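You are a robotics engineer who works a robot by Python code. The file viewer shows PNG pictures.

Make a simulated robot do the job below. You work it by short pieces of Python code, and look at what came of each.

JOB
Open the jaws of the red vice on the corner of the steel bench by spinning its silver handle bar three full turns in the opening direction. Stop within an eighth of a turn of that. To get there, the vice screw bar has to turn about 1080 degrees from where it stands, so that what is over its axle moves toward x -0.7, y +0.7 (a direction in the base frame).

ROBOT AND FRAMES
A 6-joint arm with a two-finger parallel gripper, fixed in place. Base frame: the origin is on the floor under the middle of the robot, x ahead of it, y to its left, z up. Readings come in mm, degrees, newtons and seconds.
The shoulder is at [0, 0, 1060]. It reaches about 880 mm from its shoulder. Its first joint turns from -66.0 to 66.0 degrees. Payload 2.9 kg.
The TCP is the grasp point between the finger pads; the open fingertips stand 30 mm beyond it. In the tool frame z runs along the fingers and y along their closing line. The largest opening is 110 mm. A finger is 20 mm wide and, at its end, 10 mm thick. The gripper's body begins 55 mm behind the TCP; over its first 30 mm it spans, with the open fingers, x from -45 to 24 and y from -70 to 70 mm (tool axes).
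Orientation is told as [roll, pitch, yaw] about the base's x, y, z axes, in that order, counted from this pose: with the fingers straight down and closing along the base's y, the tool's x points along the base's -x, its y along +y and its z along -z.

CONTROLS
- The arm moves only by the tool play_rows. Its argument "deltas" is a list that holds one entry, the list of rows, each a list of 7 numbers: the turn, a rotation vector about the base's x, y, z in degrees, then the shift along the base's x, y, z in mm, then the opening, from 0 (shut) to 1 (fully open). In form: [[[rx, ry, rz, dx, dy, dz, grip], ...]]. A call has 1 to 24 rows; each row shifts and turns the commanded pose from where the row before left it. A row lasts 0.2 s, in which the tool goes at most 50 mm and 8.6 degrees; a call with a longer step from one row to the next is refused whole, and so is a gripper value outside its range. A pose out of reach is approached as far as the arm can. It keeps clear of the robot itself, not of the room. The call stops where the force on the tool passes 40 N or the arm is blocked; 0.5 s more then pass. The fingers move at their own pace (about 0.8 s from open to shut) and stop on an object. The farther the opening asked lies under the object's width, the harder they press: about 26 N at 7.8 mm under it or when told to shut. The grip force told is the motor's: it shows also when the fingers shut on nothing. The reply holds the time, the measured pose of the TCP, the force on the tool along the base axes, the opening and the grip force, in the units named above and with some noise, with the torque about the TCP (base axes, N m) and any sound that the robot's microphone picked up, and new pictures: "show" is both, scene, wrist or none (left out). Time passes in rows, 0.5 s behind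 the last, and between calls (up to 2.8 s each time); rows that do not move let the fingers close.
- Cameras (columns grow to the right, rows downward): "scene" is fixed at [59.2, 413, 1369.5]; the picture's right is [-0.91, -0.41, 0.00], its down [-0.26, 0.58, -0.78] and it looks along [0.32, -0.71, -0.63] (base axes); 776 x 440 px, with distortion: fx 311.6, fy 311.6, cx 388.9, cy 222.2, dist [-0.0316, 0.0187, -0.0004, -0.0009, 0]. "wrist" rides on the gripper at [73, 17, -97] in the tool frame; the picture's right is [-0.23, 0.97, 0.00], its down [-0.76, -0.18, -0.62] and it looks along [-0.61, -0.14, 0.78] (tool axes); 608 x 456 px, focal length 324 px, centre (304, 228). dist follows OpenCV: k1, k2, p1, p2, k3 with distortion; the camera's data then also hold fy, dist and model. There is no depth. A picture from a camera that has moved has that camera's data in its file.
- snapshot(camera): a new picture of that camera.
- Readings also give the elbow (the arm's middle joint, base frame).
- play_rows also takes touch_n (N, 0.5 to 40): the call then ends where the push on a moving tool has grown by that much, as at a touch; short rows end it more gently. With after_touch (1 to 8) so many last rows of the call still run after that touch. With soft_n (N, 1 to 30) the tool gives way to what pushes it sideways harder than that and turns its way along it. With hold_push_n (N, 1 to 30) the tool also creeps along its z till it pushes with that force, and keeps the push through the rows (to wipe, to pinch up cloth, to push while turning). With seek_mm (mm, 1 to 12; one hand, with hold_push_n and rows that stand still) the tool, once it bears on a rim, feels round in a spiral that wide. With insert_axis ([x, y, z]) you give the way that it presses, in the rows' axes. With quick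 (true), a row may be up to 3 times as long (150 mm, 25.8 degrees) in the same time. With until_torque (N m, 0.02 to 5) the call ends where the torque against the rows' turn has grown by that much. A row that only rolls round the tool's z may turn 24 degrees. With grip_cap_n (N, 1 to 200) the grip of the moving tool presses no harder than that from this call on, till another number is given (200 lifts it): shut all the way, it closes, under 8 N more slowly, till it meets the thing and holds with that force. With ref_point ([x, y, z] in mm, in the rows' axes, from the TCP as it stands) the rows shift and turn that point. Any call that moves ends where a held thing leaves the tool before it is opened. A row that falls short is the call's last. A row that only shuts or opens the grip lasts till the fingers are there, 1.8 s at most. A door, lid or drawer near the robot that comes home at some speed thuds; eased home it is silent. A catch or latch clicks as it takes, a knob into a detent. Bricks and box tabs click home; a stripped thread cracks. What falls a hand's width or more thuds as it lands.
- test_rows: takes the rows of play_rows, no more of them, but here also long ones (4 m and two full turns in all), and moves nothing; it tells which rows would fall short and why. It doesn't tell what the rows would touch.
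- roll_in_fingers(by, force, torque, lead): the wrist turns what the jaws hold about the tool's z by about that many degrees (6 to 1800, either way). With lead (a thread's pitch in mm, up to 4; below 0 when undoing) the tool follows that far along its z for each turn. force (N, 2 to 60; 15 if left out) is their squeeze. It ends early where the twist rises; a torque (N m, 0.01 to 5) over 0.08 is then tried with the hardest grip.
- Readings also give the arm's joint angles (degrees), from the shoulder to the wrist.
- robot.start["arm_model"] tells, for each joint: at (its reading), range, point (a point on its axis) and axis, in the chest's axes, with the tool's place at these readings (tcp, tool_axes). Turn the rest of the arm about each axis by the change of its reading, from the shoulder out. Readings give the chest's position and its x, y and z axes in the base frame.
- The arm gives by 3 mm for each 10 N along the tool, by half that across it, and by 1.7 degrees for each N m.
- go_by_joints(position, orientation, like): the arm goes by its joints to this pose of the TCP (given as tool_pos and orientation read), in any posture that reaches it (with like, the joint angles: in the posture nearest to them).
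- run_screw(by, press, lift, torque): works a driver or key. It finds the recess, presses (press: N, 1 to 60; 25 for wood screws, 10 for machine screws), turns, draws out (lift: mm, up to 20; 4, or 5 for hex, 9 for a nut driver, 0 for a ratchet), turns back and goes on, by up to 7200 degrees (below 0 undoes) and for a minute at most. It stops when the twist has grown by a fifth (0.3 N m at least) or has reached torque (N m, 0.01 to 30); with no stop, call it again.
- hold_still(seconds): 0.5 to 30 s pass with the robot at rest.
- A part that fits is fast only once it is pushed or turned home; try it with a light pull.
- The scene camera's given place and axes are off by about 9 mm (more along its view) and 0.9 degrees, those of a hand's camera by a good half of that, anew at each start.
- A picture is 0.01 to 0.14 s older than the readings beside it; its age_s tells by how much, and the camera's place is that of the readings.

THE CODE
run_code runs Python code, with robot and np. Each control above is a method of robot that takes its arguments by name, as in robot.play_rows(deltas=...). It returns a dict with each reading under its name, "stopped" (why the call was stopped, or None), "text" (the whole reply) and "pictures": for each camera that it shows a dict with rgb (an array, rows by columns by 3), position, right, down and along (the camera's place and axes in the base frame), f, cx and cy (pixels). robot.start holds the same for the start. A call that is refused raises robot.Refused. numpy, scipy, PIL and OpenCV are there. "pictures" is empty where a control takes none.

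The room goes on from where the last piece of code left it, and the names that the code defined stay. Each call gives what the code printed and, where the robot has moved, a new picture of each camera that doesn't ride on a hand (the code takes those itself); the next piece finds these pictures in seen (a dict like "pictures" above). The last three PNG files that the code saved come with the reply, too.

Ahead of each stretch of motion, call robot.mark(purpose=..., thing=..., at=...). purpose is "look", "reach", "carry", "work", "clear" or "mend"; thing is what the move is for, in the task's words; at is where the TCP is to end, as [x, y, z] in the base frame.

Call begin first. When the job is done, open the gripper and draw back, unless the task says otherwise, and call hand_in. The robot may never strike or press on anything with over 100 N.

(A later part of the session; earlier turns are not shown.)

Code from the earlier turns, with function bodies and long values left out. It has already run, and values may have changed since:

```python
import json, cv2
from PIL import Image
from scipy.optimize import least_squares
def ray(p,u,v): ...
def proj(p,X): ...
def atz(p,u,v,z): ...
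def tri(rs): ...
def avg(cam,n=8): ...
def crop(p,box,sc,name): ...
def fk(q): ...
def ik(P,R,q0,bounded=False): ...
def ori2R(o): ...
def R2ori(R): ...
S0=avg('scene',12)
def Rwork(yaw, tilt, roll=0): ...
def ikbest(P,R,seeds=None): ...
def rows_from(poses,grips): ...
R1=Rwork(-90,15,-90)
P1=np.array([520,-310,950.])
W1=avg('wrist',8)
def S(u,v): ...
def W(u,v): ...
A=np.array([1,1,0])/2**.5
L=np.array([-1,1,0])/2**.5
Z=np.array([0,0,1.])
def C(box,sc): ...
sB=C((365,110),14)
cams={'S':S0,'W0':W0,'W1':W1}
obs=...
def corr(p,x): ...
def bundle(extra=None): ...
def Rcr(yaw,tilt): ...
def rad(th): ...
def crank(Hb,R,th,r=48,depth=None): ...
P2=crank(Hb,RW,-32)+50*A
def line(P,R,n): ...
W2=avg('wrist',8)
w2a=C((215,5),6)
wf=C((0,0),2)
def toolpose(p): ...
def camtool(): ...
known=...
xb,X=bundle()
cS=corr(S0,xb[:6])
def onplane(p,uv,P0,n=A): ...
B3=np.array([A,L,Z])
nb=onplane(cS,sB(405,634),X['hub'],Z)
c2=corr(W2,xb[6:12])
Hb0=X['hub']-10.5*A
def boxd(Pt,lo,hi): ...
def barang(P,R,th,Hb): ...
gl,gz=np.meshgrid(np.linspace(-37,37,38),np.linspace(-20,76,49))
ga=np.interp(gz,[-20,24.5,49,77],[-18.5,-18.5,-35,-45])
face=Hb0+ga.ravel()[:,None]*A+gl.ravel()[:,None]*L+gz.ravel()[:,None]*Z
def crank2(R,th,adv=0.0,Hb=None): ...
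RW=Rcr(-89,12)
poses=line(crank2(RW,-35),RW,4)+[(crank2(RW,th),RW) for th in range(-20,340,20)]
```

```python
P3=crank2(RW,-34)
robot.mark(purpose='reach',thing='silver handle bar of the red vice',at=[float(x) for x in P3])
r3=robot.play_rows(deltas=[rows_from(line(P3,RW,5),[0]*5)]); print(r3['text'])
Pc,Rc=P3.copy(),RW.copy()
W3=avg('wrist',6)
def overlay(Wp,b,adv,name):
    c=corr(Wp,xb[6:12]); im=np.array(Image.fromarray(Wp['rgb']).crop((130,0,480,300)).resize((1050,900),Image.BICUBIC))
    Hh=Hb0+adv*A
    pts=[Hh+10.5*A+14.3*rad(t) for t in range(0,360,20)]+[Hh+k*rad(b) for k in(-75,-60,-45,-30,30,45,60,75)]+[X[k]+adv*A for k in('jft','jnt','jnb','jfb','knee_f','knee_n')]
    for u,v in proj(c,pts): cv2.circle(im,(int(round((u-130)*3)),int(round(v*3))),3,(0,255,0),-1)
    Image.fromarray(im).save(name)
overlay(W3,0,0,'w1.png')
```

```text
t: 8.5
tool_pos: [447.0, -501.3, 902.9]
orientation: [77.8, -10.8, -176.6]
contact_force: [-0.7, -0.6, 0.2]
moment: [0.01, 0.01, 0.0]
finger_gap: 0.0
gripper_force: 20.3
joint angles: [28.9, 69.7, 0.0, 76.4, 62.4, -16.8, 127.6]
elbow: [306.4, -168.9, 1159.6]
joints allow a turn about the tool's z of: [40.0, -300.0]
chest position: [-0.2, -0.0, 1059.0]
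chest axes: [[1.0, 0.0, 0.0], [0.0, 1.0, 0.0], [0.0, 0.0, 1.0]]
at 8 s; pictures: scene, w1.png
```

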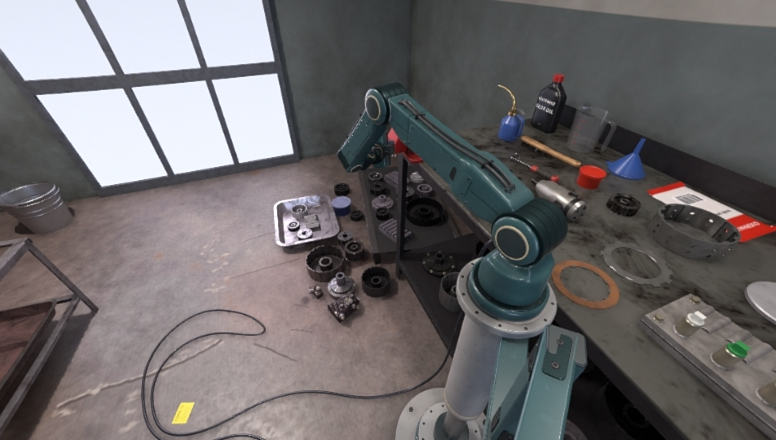

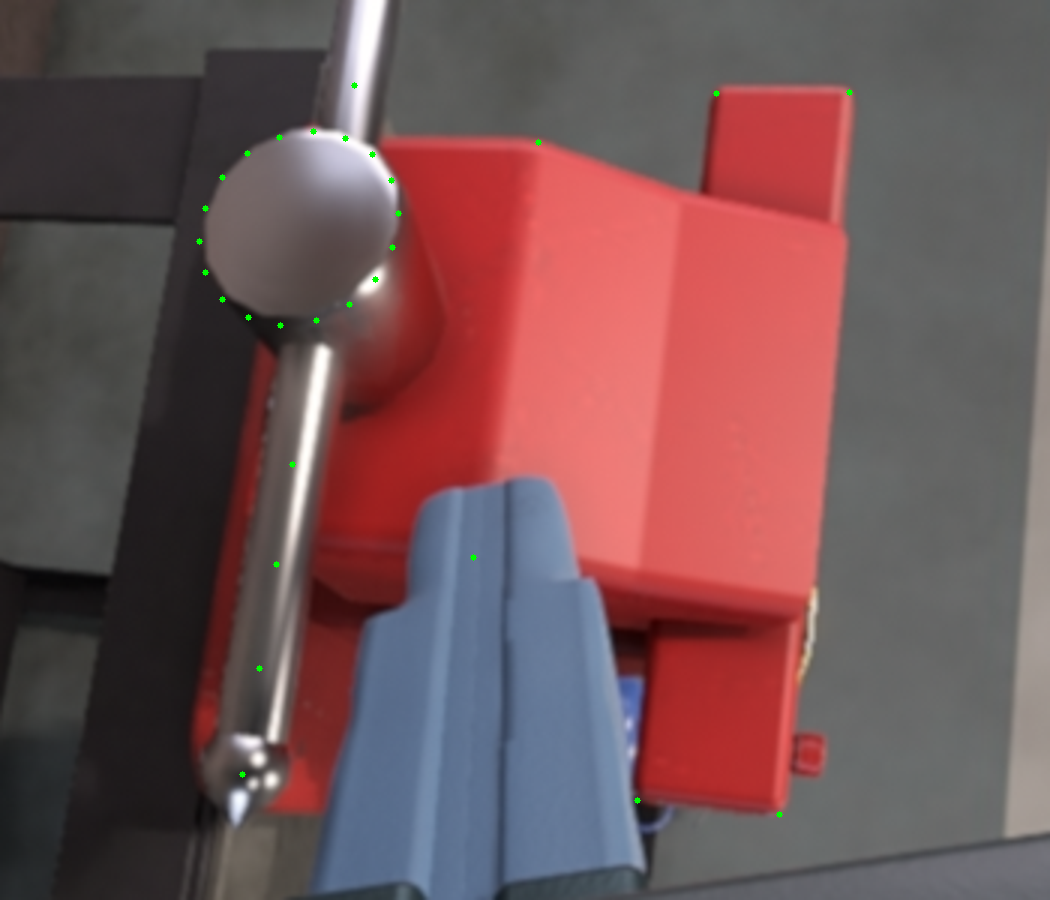

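```python
def go(ths,advf):
    global Pc,Rc
    poses=[(crank2(RW,th,advf(th)),RW) for th in ths]
    robot.mark(purpose='work',thing='silver handle bar of the red vice',at=[float(x) for x in poses[-1][0]])
    rr=robot.play_rows(deltas=[rows_from(poses,[0]*len(poses))]); print(rr['text'],'\nstopped',rr['stopped'])
    Pc=poses[-1][0].copy()
    print('force a,l,z',B3@np.array(rr['contact_force']),'pos err',B3@(np.array(rr['tool_pos'])-Pc))
    return rr
r4=go([-28,-22,-16,-9,0,11,23,36,50,64,78,90],lambda th:-0.5)
W4=avg('wrist',6); overlay(W4,113,0,'w1.png')
```

```text
t: 11.3
tool_pos: [476.5, -540.9, 814.9]
orientation: [78.0, -10.9, -176.8]
contact_force: [-2.5, -0.5, 1.0]
moment: [-0.06, 0.0, -0.05]
finger_gap: 0.0
gripper_force: 20.4
joint angles: [30.9, 88.1, 0.0, 48.6, 59.0, -13.5, 118.5]
elbow: [316.8, -187.8, 1041.8]
joints allow a turn about the tool's z of: [50.0, -290.0]
chest position: [-0.3, -0.0, 1059.0]
chest axes: [[1.0, 0.0, 0.0001], [0.0, 1.0, 0.0], [-0.0001, 0.0, 1.0]] 
stopped None
force a,l,z [-2.12  1.41  1.  ] pos err [-0.35 -0.03  0.71]
at 11 s; pictures: scene, w1.png
```

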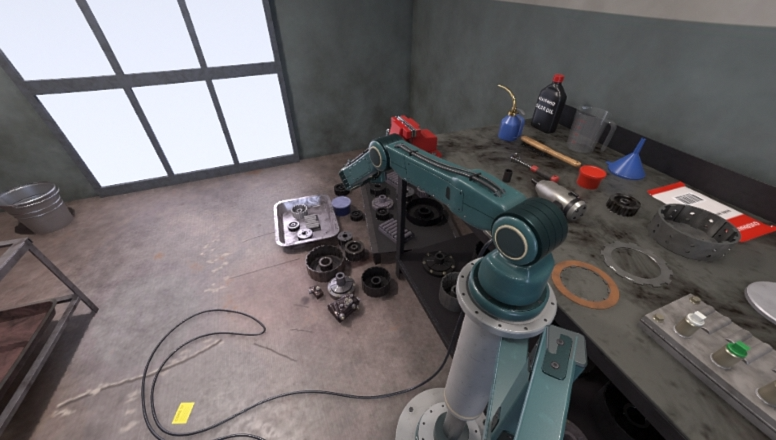

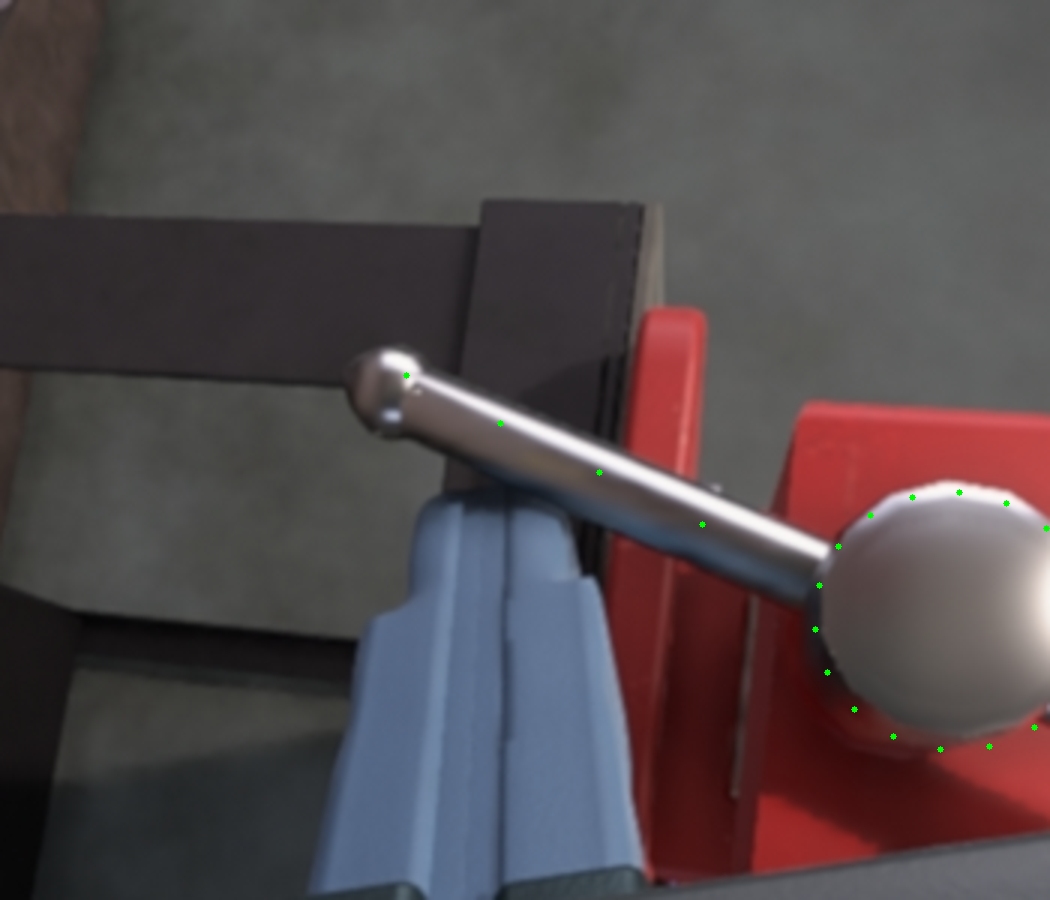

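```python
crop(W4,(230,90,608,300),3,'w1.png')
ov=C((130,0),3)
cams['W3']=W3
obs['hub']['W3']=ov(301,223); obs['jft']['W3']=ov(849,90); obs['jfb']['W3']=ov(715,90); obs['jnt']['W3']=ov(780,808); obs['knee_f']['W3']=ov(542,142)
obs['k2f']['W3']=ov(680,205);obs['k2n']['W3']=ov(639,568);obs['cap']['W3']=ov(809,755)
obs['near']={'S':sB(405,634),'W3':ov(246,772)}
xb,X=bundle()
c4=corr(W4,xb[6:12])
for adv in(0,1,2,3,4,5):
    h=onplane(c4,ov(955,610),X['hub']+adv*A); b=onplane(c4,ov(390,392),X['hub']+(adv-10.5)*A)
    print(adv,B3@(h-X['hub']),B3@(b-X['hub']),np.linalg.norm((B3@(b-h))[1:]))
```

```text
cost 25.493929708935504 180 [-0.11  1.19  0.76 -1.43 -1.27 -7.62  0.28  0.87 -0.35  1.3  -0.24  6.06] [0.11 0.12 0.15 2.38 2.38 4.46 0.09 0.05 0.12 0.34 0.42 0.74]
d1 [ 551.93 -579.2    57.2 ] [ 5.17 11.84 19.  ] rel a,l,z [  23.83  -69.62 -809.54]
d2 [ 714.2  -487.98  119.94] [10.59 14.01 24.53] rel a,l,z [ 203.07 -119.86 -746.8 ]
d3 [ 777.19 -758.3    65.77] [13.55 22.62 28.69] rel a,l,z [  56.47 -355.55 -800.97]
d4 [ 882.09 -830.08   58.64] [15.78 23.6  27.51] rel a,l,z [  79.89 -480.48 -808.1 ]
d5 [  931.1  -1077.36    43.34] [18.03 31.52 29.42] rel a,l,z [ -60.31 -689.99 -823.4 ]
d6 [  708.29 -1021.6    176.01] [20.65 52.83 45.66] rel a,l,z [-178.43 -493.   -690.72]
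b1 [ 323.88 -694.95  178.85] [1.61 5.76 8.48] rel a,l,z [-219.27    9.79 -687.89]
b2 [ 272.34 -651.17  179.07] [1.94 5.17 8.23] rel a,l,z [-224.76   77.19 -687.66]
fl [ 254.46 -724.94  229.82] [3.   6.21 8.39] rel a,l,z [-289.57   37.67 -636.92]
gear [  557.14 -1440.22   134.04] [ 2.31 22.39 15.3 ] rel a,l,z [-581.31 -682.14 -732.7 ]
drum [  476.03 -1180.4    137.2 ] [ 2.08 17.59 15.75] rel a,l,z [-454.95 -441.06 -729.54]
cap [  -58.59 -1093.22  1036.59] [3.82 5.28 1.31] rel a,l,z [-771.34   -1.39  169.85]
spout [  167.11 -1013.33  1001.31] [2.8  5.1  1.21] rel a,l,z [-555.26 -104.49  134.57]
neck [  82.27 -927.55  923.56] [3.24 5.44 1.76] rel a,l,z [-554.59   16.16   56.82]
hub [ 485.85 -546.82  866.74] [0.65 1.86 0.8 ] rel a,l,z [0. 0. 0.]
far [ 532.17 -607.42  866.62] [0.77 5.22 1.38] rel a,l,z [-10.1  -75.6   -0.12]
jft [ 492.19 -640.72  943.9 ] [0.6  2.3  0.46] rel a,l,z [-61.91 -70.88  77.16]
jnt [ 392.98 -541.5   943.94] [1.45 1.56 0.46] rel a,l,z [-61.9   69.43  77.2 ]
jnb [ 392.5  -540.26  918.91] [1.53 1.7  0.6 ] rel a,l,z [-61.36  70.65  52.17]
knee_n [ 439.48 -541.49  890.39] [1.47 3.16 1.24] rel a,l,z [-29.02  36.56  23.65]
knee_f [ 489.45 -593.25  891.65] [0.63 2.34 0.59] rel a,l,z [-30.28 -35.37  24.91]
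jfb [ 492.   -641.21  918.29] [0.68 3.32 0.48] rel a,l,z [-62.39 -71.1   51.55]
k2f [ 478.3  -603.41  915.13] [0.82 2.93 0.46] rel a,l,z [-45.35 -34.68  48.39]
k2n [ 432.1  -553.91  915.52] [1.93 2.98 0.46] rel a,l,z [-43.02  32.99  48.78]
cup [  -5.2  -813.84  230.18] [14.44 12.13 18.14] rel a,l,z [-536.04  158.42 -636.56]
shelf [  -34.23 -1228.32   176.58] [32.67 48.84 41.69] rel a,l,z [-849.64 -114.14 -690.16]
near [ 425.57 -501.32  867.26] [1.76 1.86 1.22] rel a,l,z [-10.44  74.8    0.53]
0 [ 0.   -0.79 -0.04] [-10.5  -26.48 -71.14] 75.59835474012704
1 [ 1.   -0.56 -0.29] [ -9.5  -26.05 -70.77] 74.95480510063375
2 [ 2.   -0.32 -0.54] [ -8.5  -25.62 -70.41] 74.31126542909028
3 [ 3.   -0.08 -0.79] [ -7.5  -25.19 -70.04] 73.66773598672823
4 [ 4.    0.16 -1.04] [ -6.5  -24.75 -69.68] 73.0242170439827
5 [ 5.    0.4  -1.29] [ -5.5  -24.32 -69.32] 72.38070888090226
at 11 s; pictures: w1.png
```

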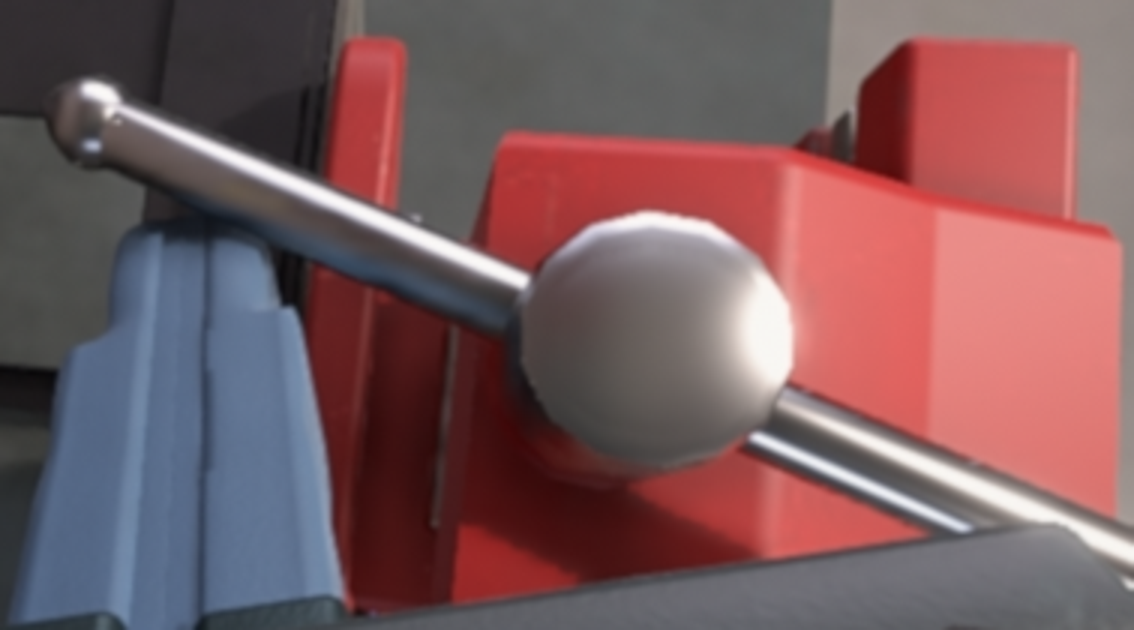

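```python
Hb0=X['hub']-10.4*A
advf=lambda th:-0.5+3.5*(th+20)/360
r5=go(list(np.linspace(90,450,25)[1:]),advf)
W5=avg('wrist',6); crop(W5,(230,90,608,300),3,'w1.png')
```

```text
t: 16.5
tool_pos: [480.2, -536.9, 817.5]
orientation: [78.0, -10.9, -176.7]
contact_force: [-1.9, -1.6, 0.8]
moment: [-0.04, -0.02, -0.02]
finger_gap: 0.0
gripper_force: 20.1
joint angles: [30.4, 88.0, 0.0, 48.6, 59.2, -13.2, 118.6]
elbow: [319.1, -185.5, 1043.3]
joints allow a turn about the tool's z of: [50.0, -290.0]
chest position: [-0.2, -0.0, 1059.0]
chest axes: [[1.0, 0.0, 0.0], [0.0, 1.0, 0.0], [0.0, 0.0, 1.0]] 
stopped None
force a,l,z [-2.47  0.21  0.8 ] pos err [-0.03  0.29  2.89]
at 17 s; pictures: scene, w1.png
```

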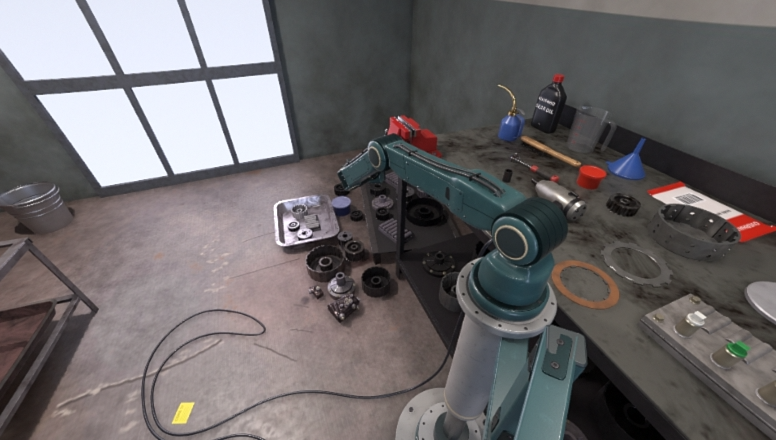

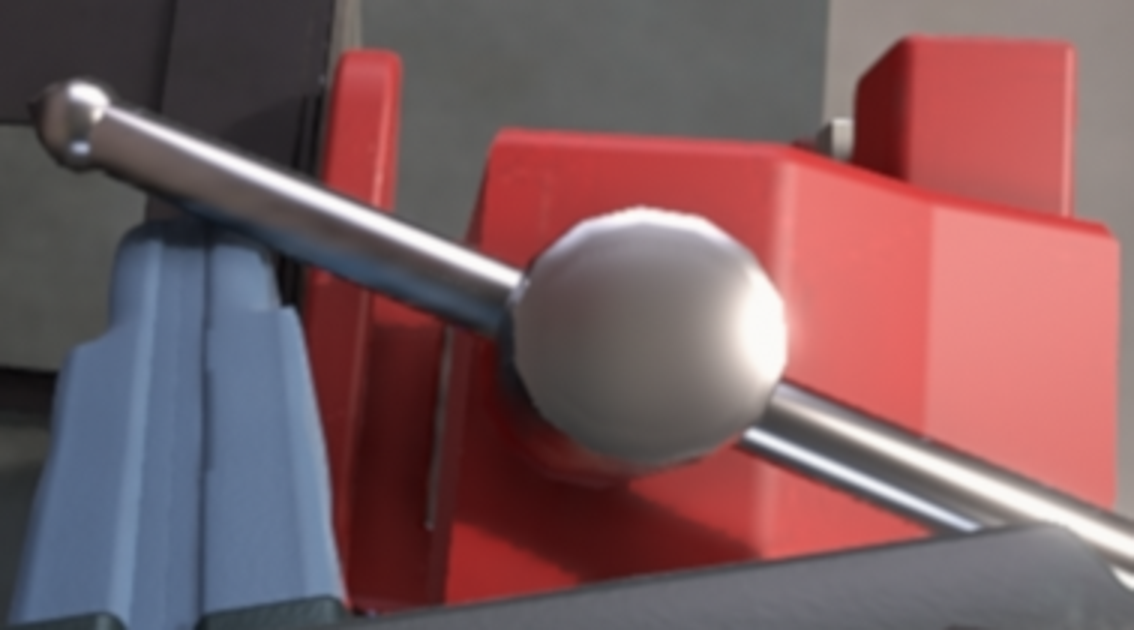

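```python
k=C((230,90),3)
def fitadv(Wp,pts,ball=None,b0=110):
    c=corr(Wp,xb[6:12])
    def f(x):
        off=x[0]*A+x[1]*L+x[2]*Z
        res=[(proj(c,X[n_]+off)[0]-uv)/.6 for n_,uv in pts.items()]+[x[1:3]/1.0]
        if ball is not None: res.append((proj(c,X['hub']-10.4*A+75.2*rad(x[3])+off)[0]-ball)/.6)
        else: res.append([x[3]-b0])
        return np.concatenate(res)
    r=least_squares(f,[0,0,0,b0]); print('adv,dl,dz,angle',r.x,'cost',round(r.cost,1))
fitadv(W4,{'hub':k(657,340),'jft':k(1075,48),'jfb':k(912,42),'knee_f':k(790,152)},k(88,122))
fitadv(W5,{'hub':k(650,337),'jft':k(1072,46),'jfb':k(908,39),'knee_f':k(785,149)},k(72,125))
print(B3@(W5['position']-W4['position']))
S5=avg('scene',10); crop(S5,(365,110,445,175),14,'s1.png')
```

```text
adv,dl,dz,angle [  0.86  -0.32  -0.29 109.97] cost 45.5
adv,dl,dz,angle [  7.98  -0.66  -1.02 109.2 ] cost 48.4
[ 5.59 -0.35  0.3 ]
at 17 s; pictures: s1.png
```

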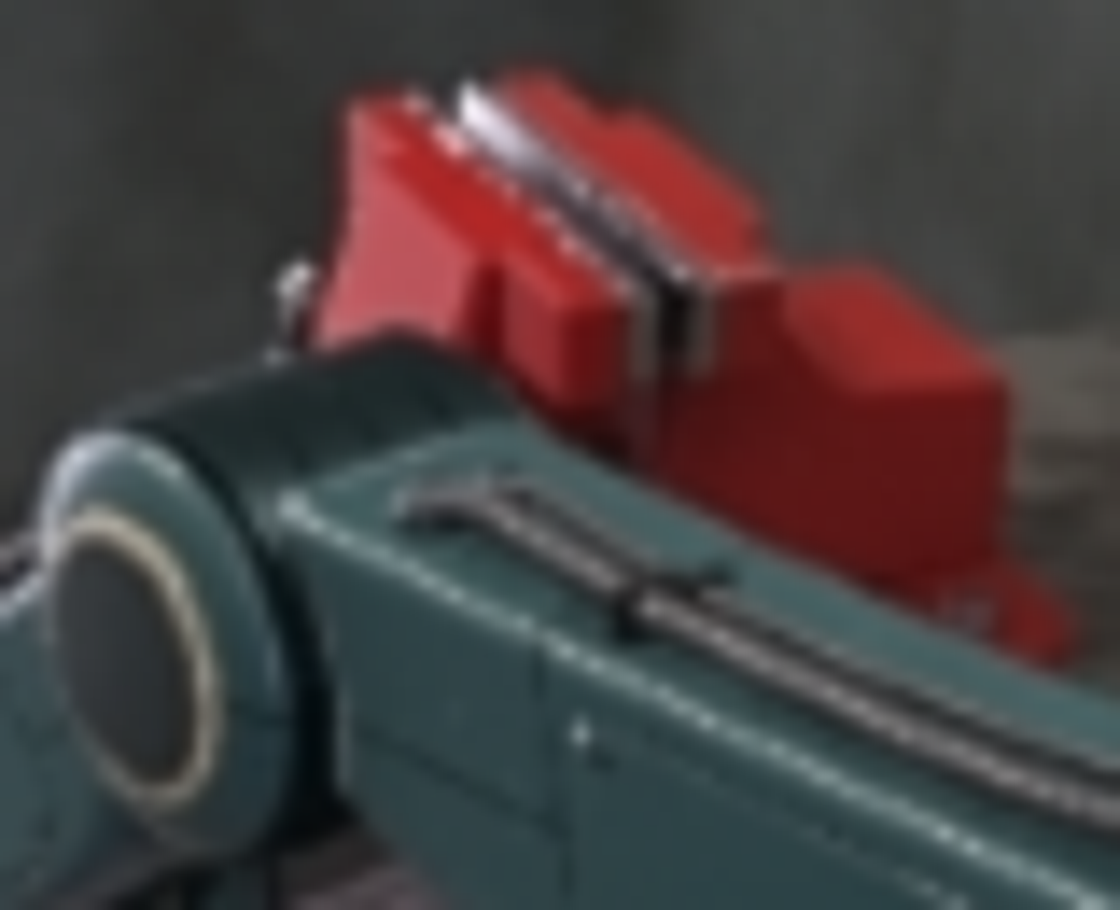

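```python
a450=advf(450)
tgt=lambda th:-0.7+6.5*(th+20)/360
advf2=lambda th:tgt(th)+(a450-tgt(450))*max(0,1-(th-450)/45)
r6=go(list(np.linspace(450,730,19)[1:]),advf2)
W6=avg('wrist',6); overlay(W6,33,6.5*753/360,'w1.png')
```

```text
t: 20.6
tool_pos: [450.3, -489.8, 862.2]
orientation: [78.1, -10.8, -176.5]
contact_force: [-0.1, 0.7, 1.7]
moment: [-0.01, 0.02, 0.01]
finger_gap: 0.0
gripper_force: 19.7
joint angles: [27.4, 75.0, 0.0, 73.8, 64.2, -17.2, 130.9]
elbow: [319.1, -167.1, 1126.3]
joints allow a turn about the tool's z of: [40.0, -300.0]
chest position: [-0.2, -0.0, 1059.0]
chest axes: [[1.0, 0.0, 0.0], [0.0, 1.0, 0.0], [0.0, 0.0, 1.0]] 
stopped None
force a,l,z [0.42 0.57 1.7 ] pos err [ 0.88 -0.02  1.38]
at 21 s; pictures: scene, w1.png
```

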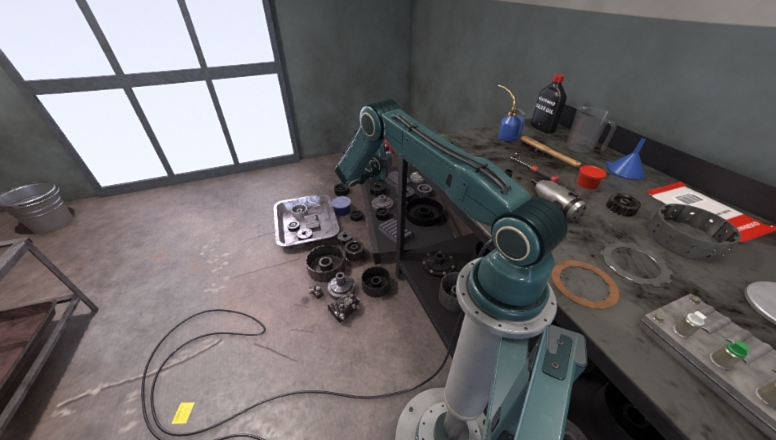

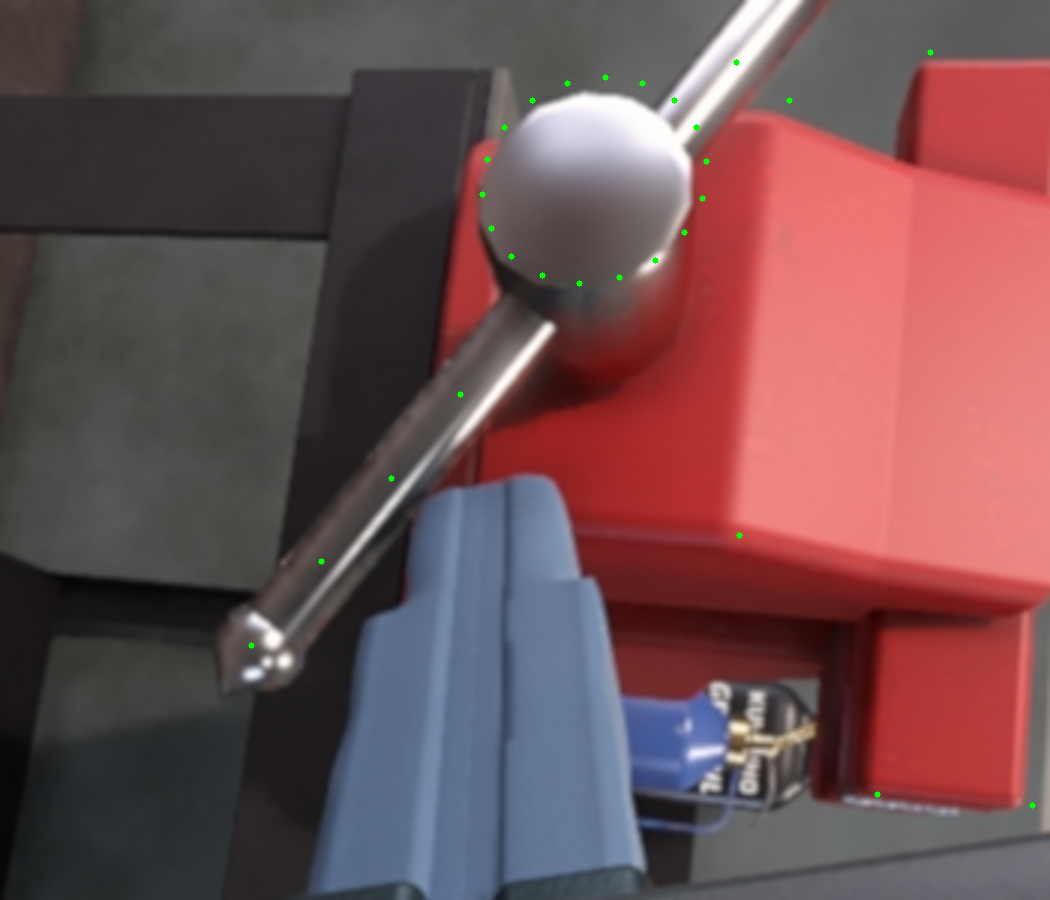

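```python
fitadv(W3,{n_:obs[n_]['W3'] for n_ in('hub','jfb','jnt','knee_f','k2f','k2n')},ov(246,772),0)
fitadv(W6,{'hub':ov(586,189),'jfb':ov(926,64),'jnt':ov(1016,802),'knee_f':ov(777,117),'k2f':ov(912,178),'k2n':ov(884,556)},ov(261,651),30)
from scipy.ndimage import map_coordinates, gaussian_filter
def sceneadv(Sp,poly,ref=None):
    m=np.zeros(S0['rgb'].shape[:2],np.uint8); cv2.fillPoly(m,[np.round(np.array([sB(*p) for p in poly])-.5).astype(np.int32)],1)
    vv,uu=np.nonzero(m); cS=corr(S0,xb[:6])
    P=np.array([onplane(cS,(u+.5,v+.5),X['jnt']) for u,v in zip(uu,vv)])
    def feat(p):
        im=p['rgb'].astype(float); return [gaussian_filter(im[...,i],.6) for i in range(3)]
    f0,f1=feat(S0),feat(Sp); base=proj(cS,P)
    out=[]
    for a in np.arange(-2,26,.1):
        d=proj(cS,P+a*A)-base
        out.append((sum(np.mean((map_coordinates(g1,[vv+d[:,1],uu+d[:,0]],order=1)-g0[vv,uu])**2) for g0,g1 in zip(f0,f1)),a))
    return np.round(min(out),2)
polys=[[(330,70),(430,70),(430,300),(330,300)],[(440,200),(520,200),(640,300),(640,380),(560,380),(440,310)]]
for p in polys: print('S5',sceneadv(S5,p))
import os; print(sorted(os.listdir('.')))
S6=avg('scene',10); crop(S6,(365,110,445,175),14,'s1.png')
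crop(W6,(0,0,608,456),2,'w1.png')
```

```text
adv,dl,dz,angle [-0.51 -0.41 -0.02 -0.25] cost 0.5
adv,dl,dz,angle [10.18 -0.41 -1.   32.16] cost 16.9
S5 [295.77   6.8 ]
S5 [169.13   7.7 ]
['.link', '.mark', '.new', '.shown', 'now.json', 'pics', 'printed.txt', 's0.png', 's1.png', 'w0.png', 'w1.png', 'w2.png']
at 21 s; pictures: s1.png, w1.png
```

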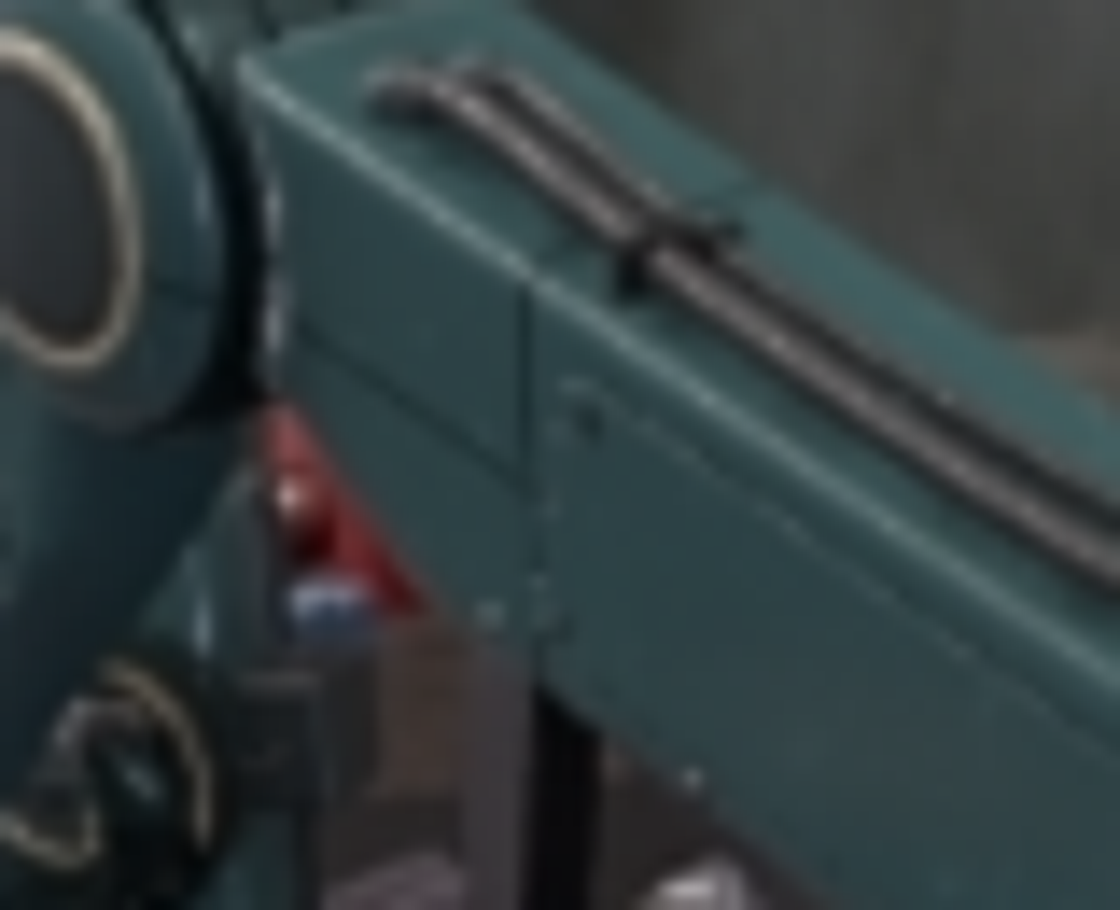

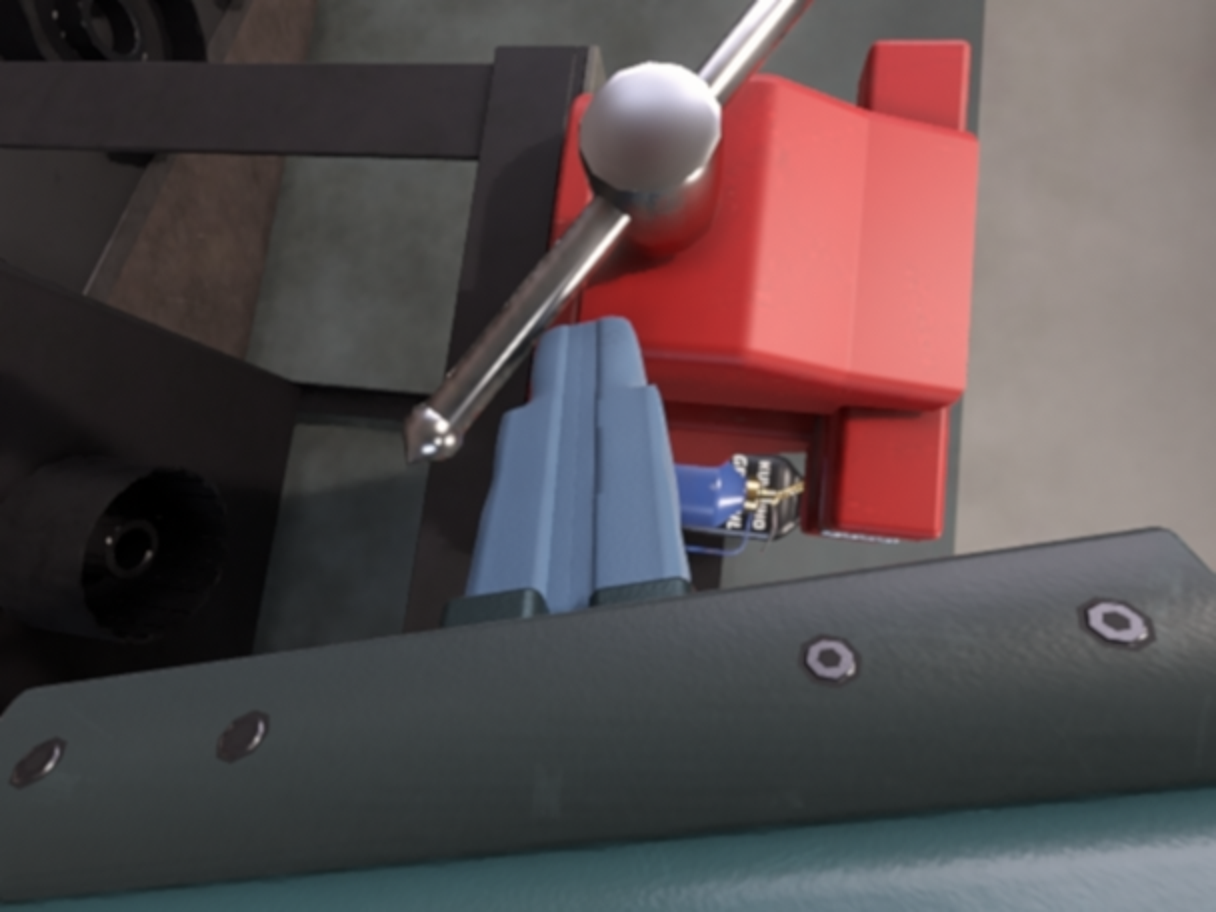

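```python
a730=advf2(730)
tgt3=lambda th:-0.8+5.1*(th+20)/360
advf3=lambda th:tgt3(th)+(a730-tgt3(730))*max(0,1-(th-730)/64)
r7=go(list(np.linspace(730,810,6)[1:]),advf3)
W7=avg('wrist',6); crop(W7,(230,90,608,300),3,'w1.png')
S7=avg('scene',10); crop(S7,(365,110,445,175),14,'s1.png')
for p in polys: print('S7',sceneadv(S7,p))
print(B3@(W7['position']-W4['position']))
```

```text
t: 22.1
tool_pos: [485.3, -531.5, 815.1]
orientation: [77.8, -10.9, -176.7]
contact_force: [-0.9, -0.5, 0.2]
moment: [-0.01, 0.03, 0.0]
finger_gap: 0.0
gripper_force: 19.7
joint angles: [29.7, 88.4, 0.0, 47.7, 59.5, -12.5, 118.3]
elbow: [318.5, -183.7, 1042.6]
joints allow a turn about the tool's z of: [50.0, -290.0]
chest position: [-0.2, -0.0, 1059.0]
chest axes: [[1.0, 0.0, 0.0], [0.0, 1.0, 0.0], [0.0, 0.0, 1.0]] 
stopped None
force a,l,z [-0.99  0.28  0.2 ] pos err [0.5  0.5  0.49]
S7 [295.36  13.8 ]
S7 [51.66 14.3 ]
[13.15  0.14 -1.1 ]
at 22 s; pictures: scene, w1.png, s1.png
```

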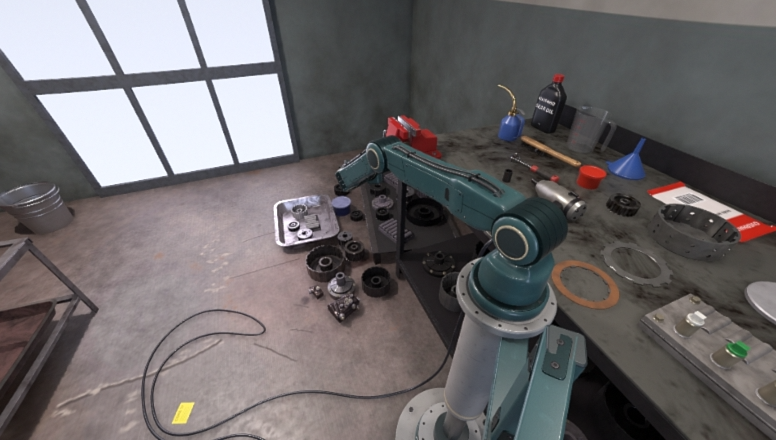

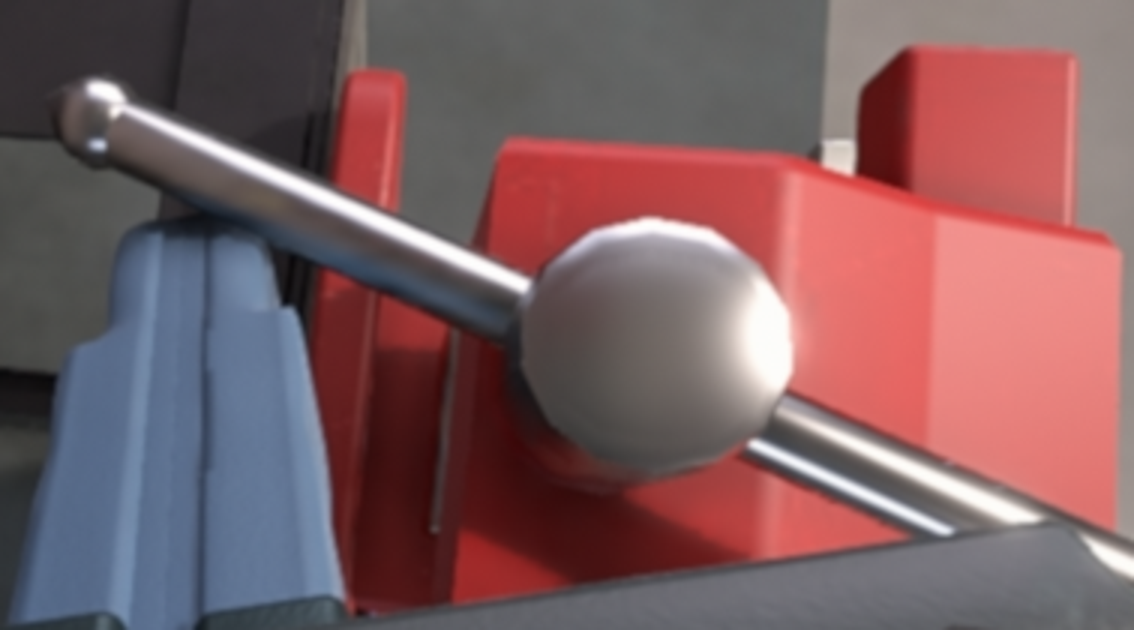

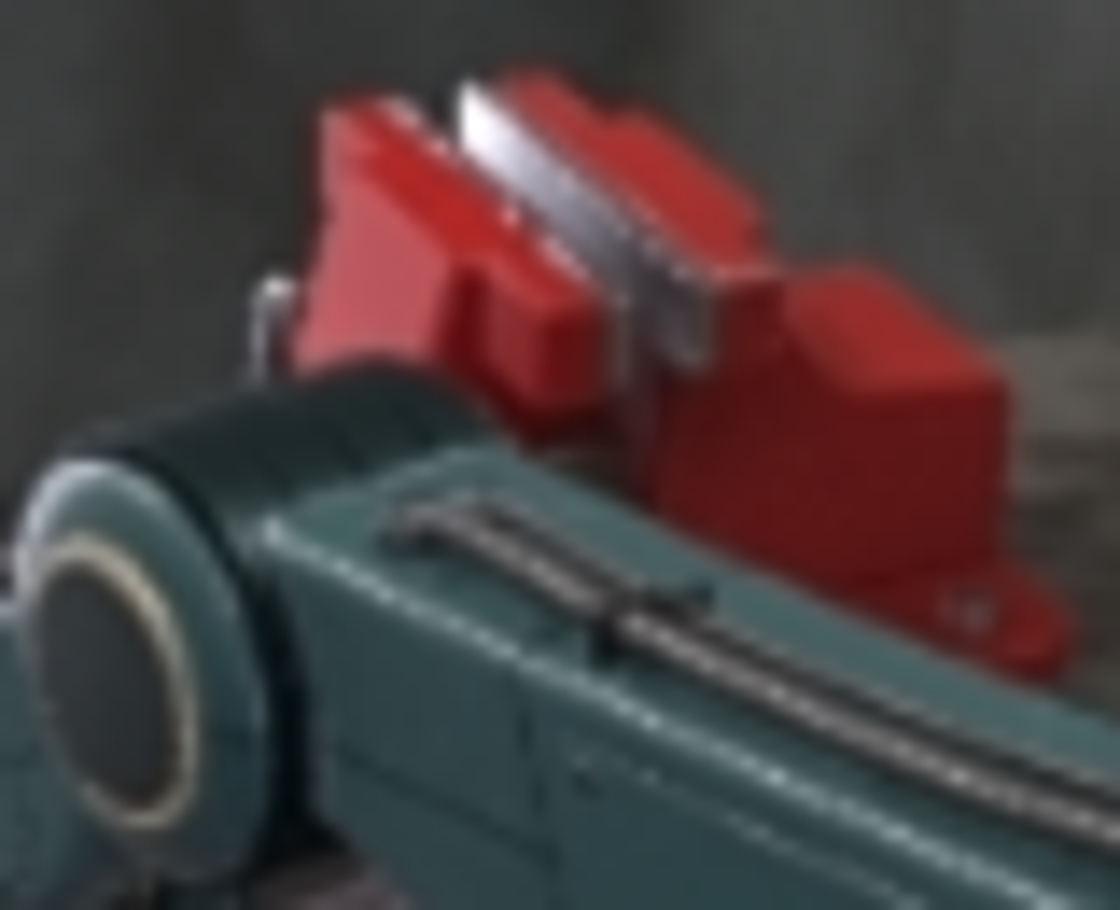

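```python
a810=advf3(810)
tgt4=lambda th:-1.5+6.0*(th+20)/360
advf4=lambda th:tgt4(th)+(a810-tgt4(810))*max(0,1-(th-810)/45)
r8=go(list(np.linspace(810,1046,16)[1:])+[1057,1062.5],advf4)
W8=avg('wrist',6); overlay(W8,0,17,'w1.png')
```

```text
t: 25.8
tool_pos: [457.6, -487.8, 893.2]
orientation: [78.7, -10.0, -176.5]
contact_force: [7.6, -2.7, 4.0]
moment: [-0.32, -0.16, -0.05]
finger_gap: 0.0
gripper_force: 19.5
joint angles: [26.9, 71.5, 0.0, 75.1, 64.2, -16.4, 129.7]
elbow: [320.3, -162.0, 1146.4]
joints allow a turn about the tool's z of: [40.0, -300.0]
chest position: [-0.1, -0.0, 1059.0]
chest axes: [[1.0, 0.0, -0.0001], [0.0, 1.0, 0.0], [0.0001, 0.0, 1.0]] 
stopped None
force a,l,z [ 3.46 -7.28  4.  ] pos err [ 2.33 -3.6   5.86]
at 26 s; pictures: scene, w1.png
```

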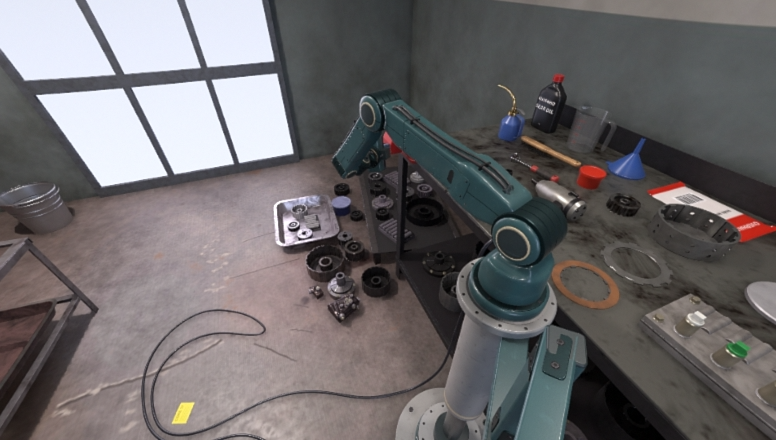

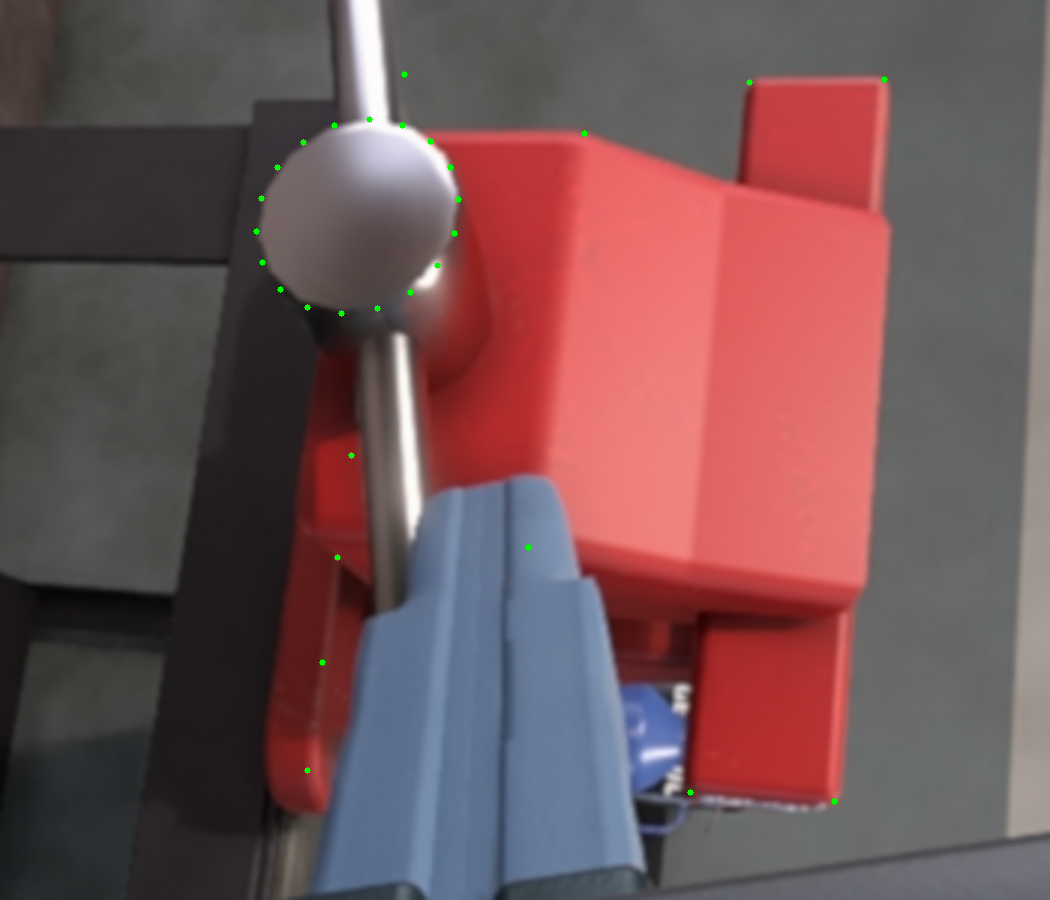

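```python
offs=[(6,-3,7),(20,0,13),(42,6,19),(68,14,25),(92,22,30),(110,28,33),(120,30,35)]
poses=[(Pc+a*A+l*L+z*Z,RW) for a,l,z in offs]
rows=rows_from(poses,[0,0,0,.3,.6,1,1])
print(robot.test_rows(deltas=[rows])['text'])
robot.mark(purpose='clear',thing='silver handle bar of the red vice',at=[float(x) for x in poses[-1][0]])
r9=robot.play_rows(deltas=[rows]); print(r9['text']); Pc=poses[-1][0].copy()
W9=avg('wrist',6); overlay(W9,-12,17.8,'w1.png')
S9=avg('scene',10); crop(S9,(365,110,445,175),14,'s1.png')
```

```text
every row is in reach
t: 27.7
tool_pos: [518.4, -379.9, 924.6]
orientation: [77.7, -11.2, -176.3]
contact_force: [0.7, -0.1, 0.0]
moment: [0.02, -0.02, 0.01]
finger_gap: 110.0
gripper_force: 0.1
joint angles: [13.6, 69.3, 0.0, 72.8, 71.4, -3.9, 128.4]
elbow: [345.0, -82.8, 1160.9]
joints allow a turn about the tool's z of: [40.0, -300.0]
chest position: [-0.2, -0.0, 1059.0]
chest axes: [[1.0, 0.0, 0.0], [0.0, 1.0, 0.0], [0.0, 0.0, 1.0]]
at 28 s; pictures: scene, w1.png, s1.png
```

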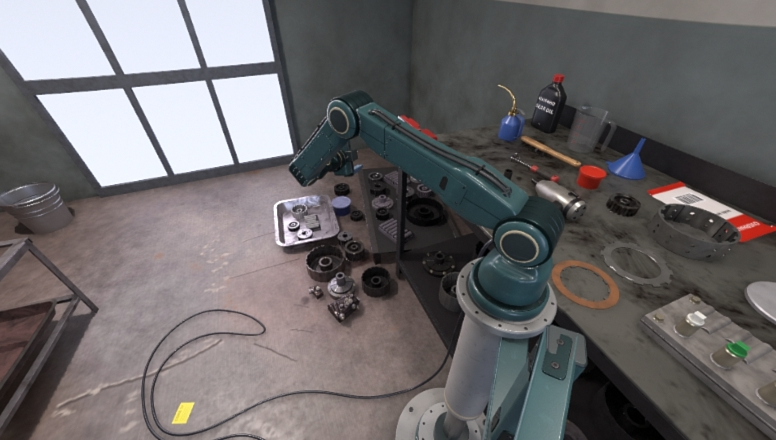

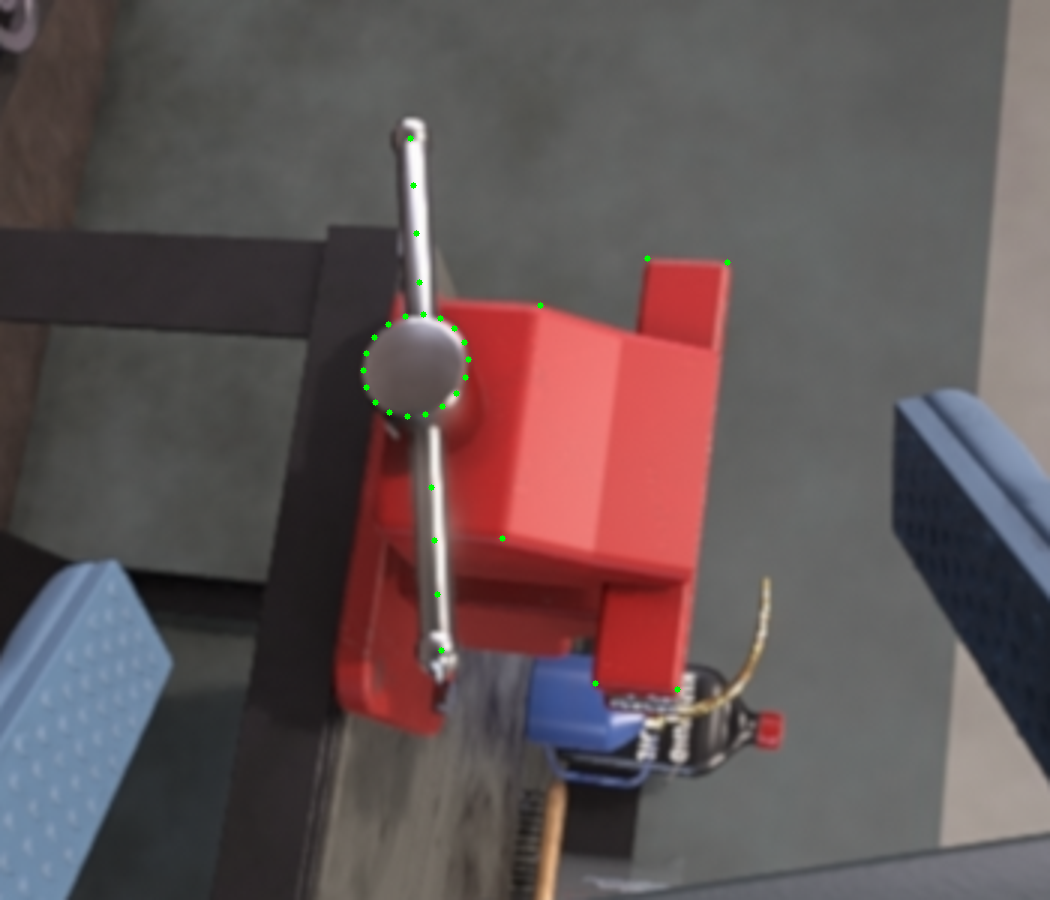

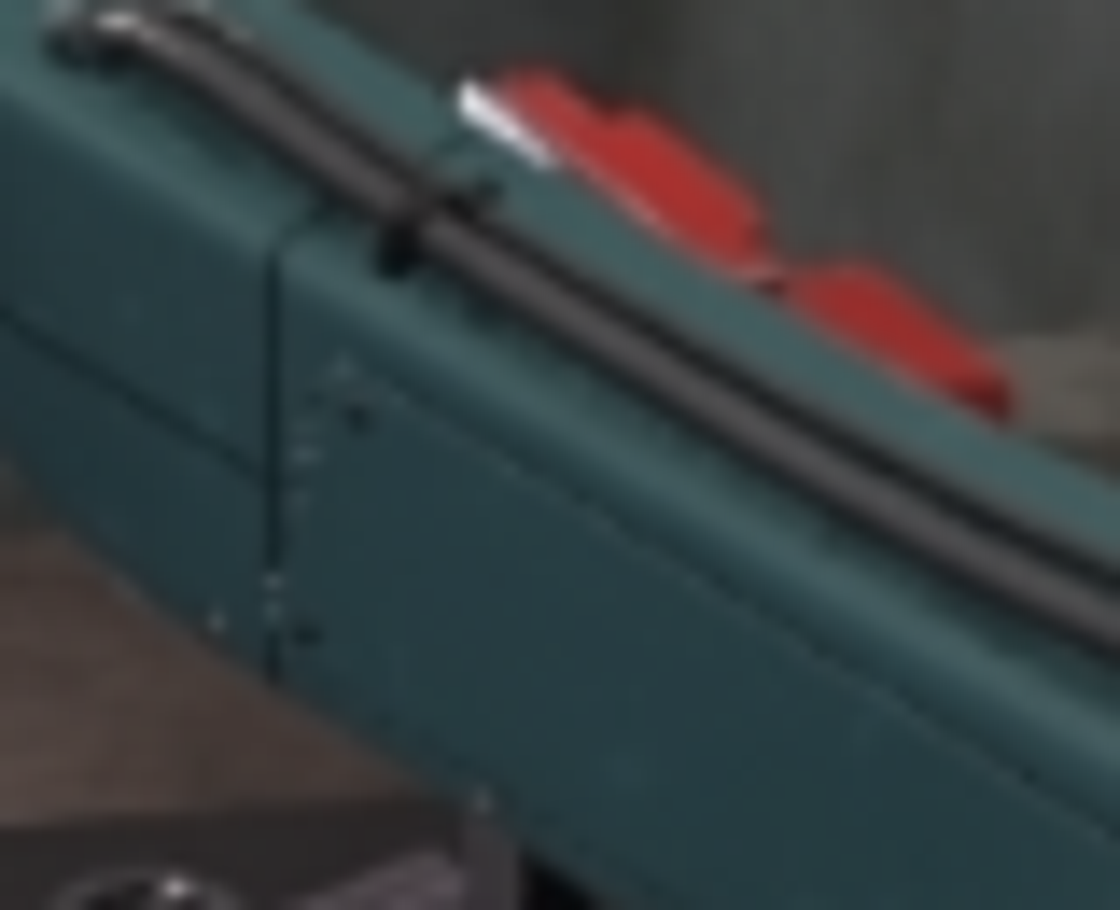

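Request:
hand_in()

```text
Handed in.
```

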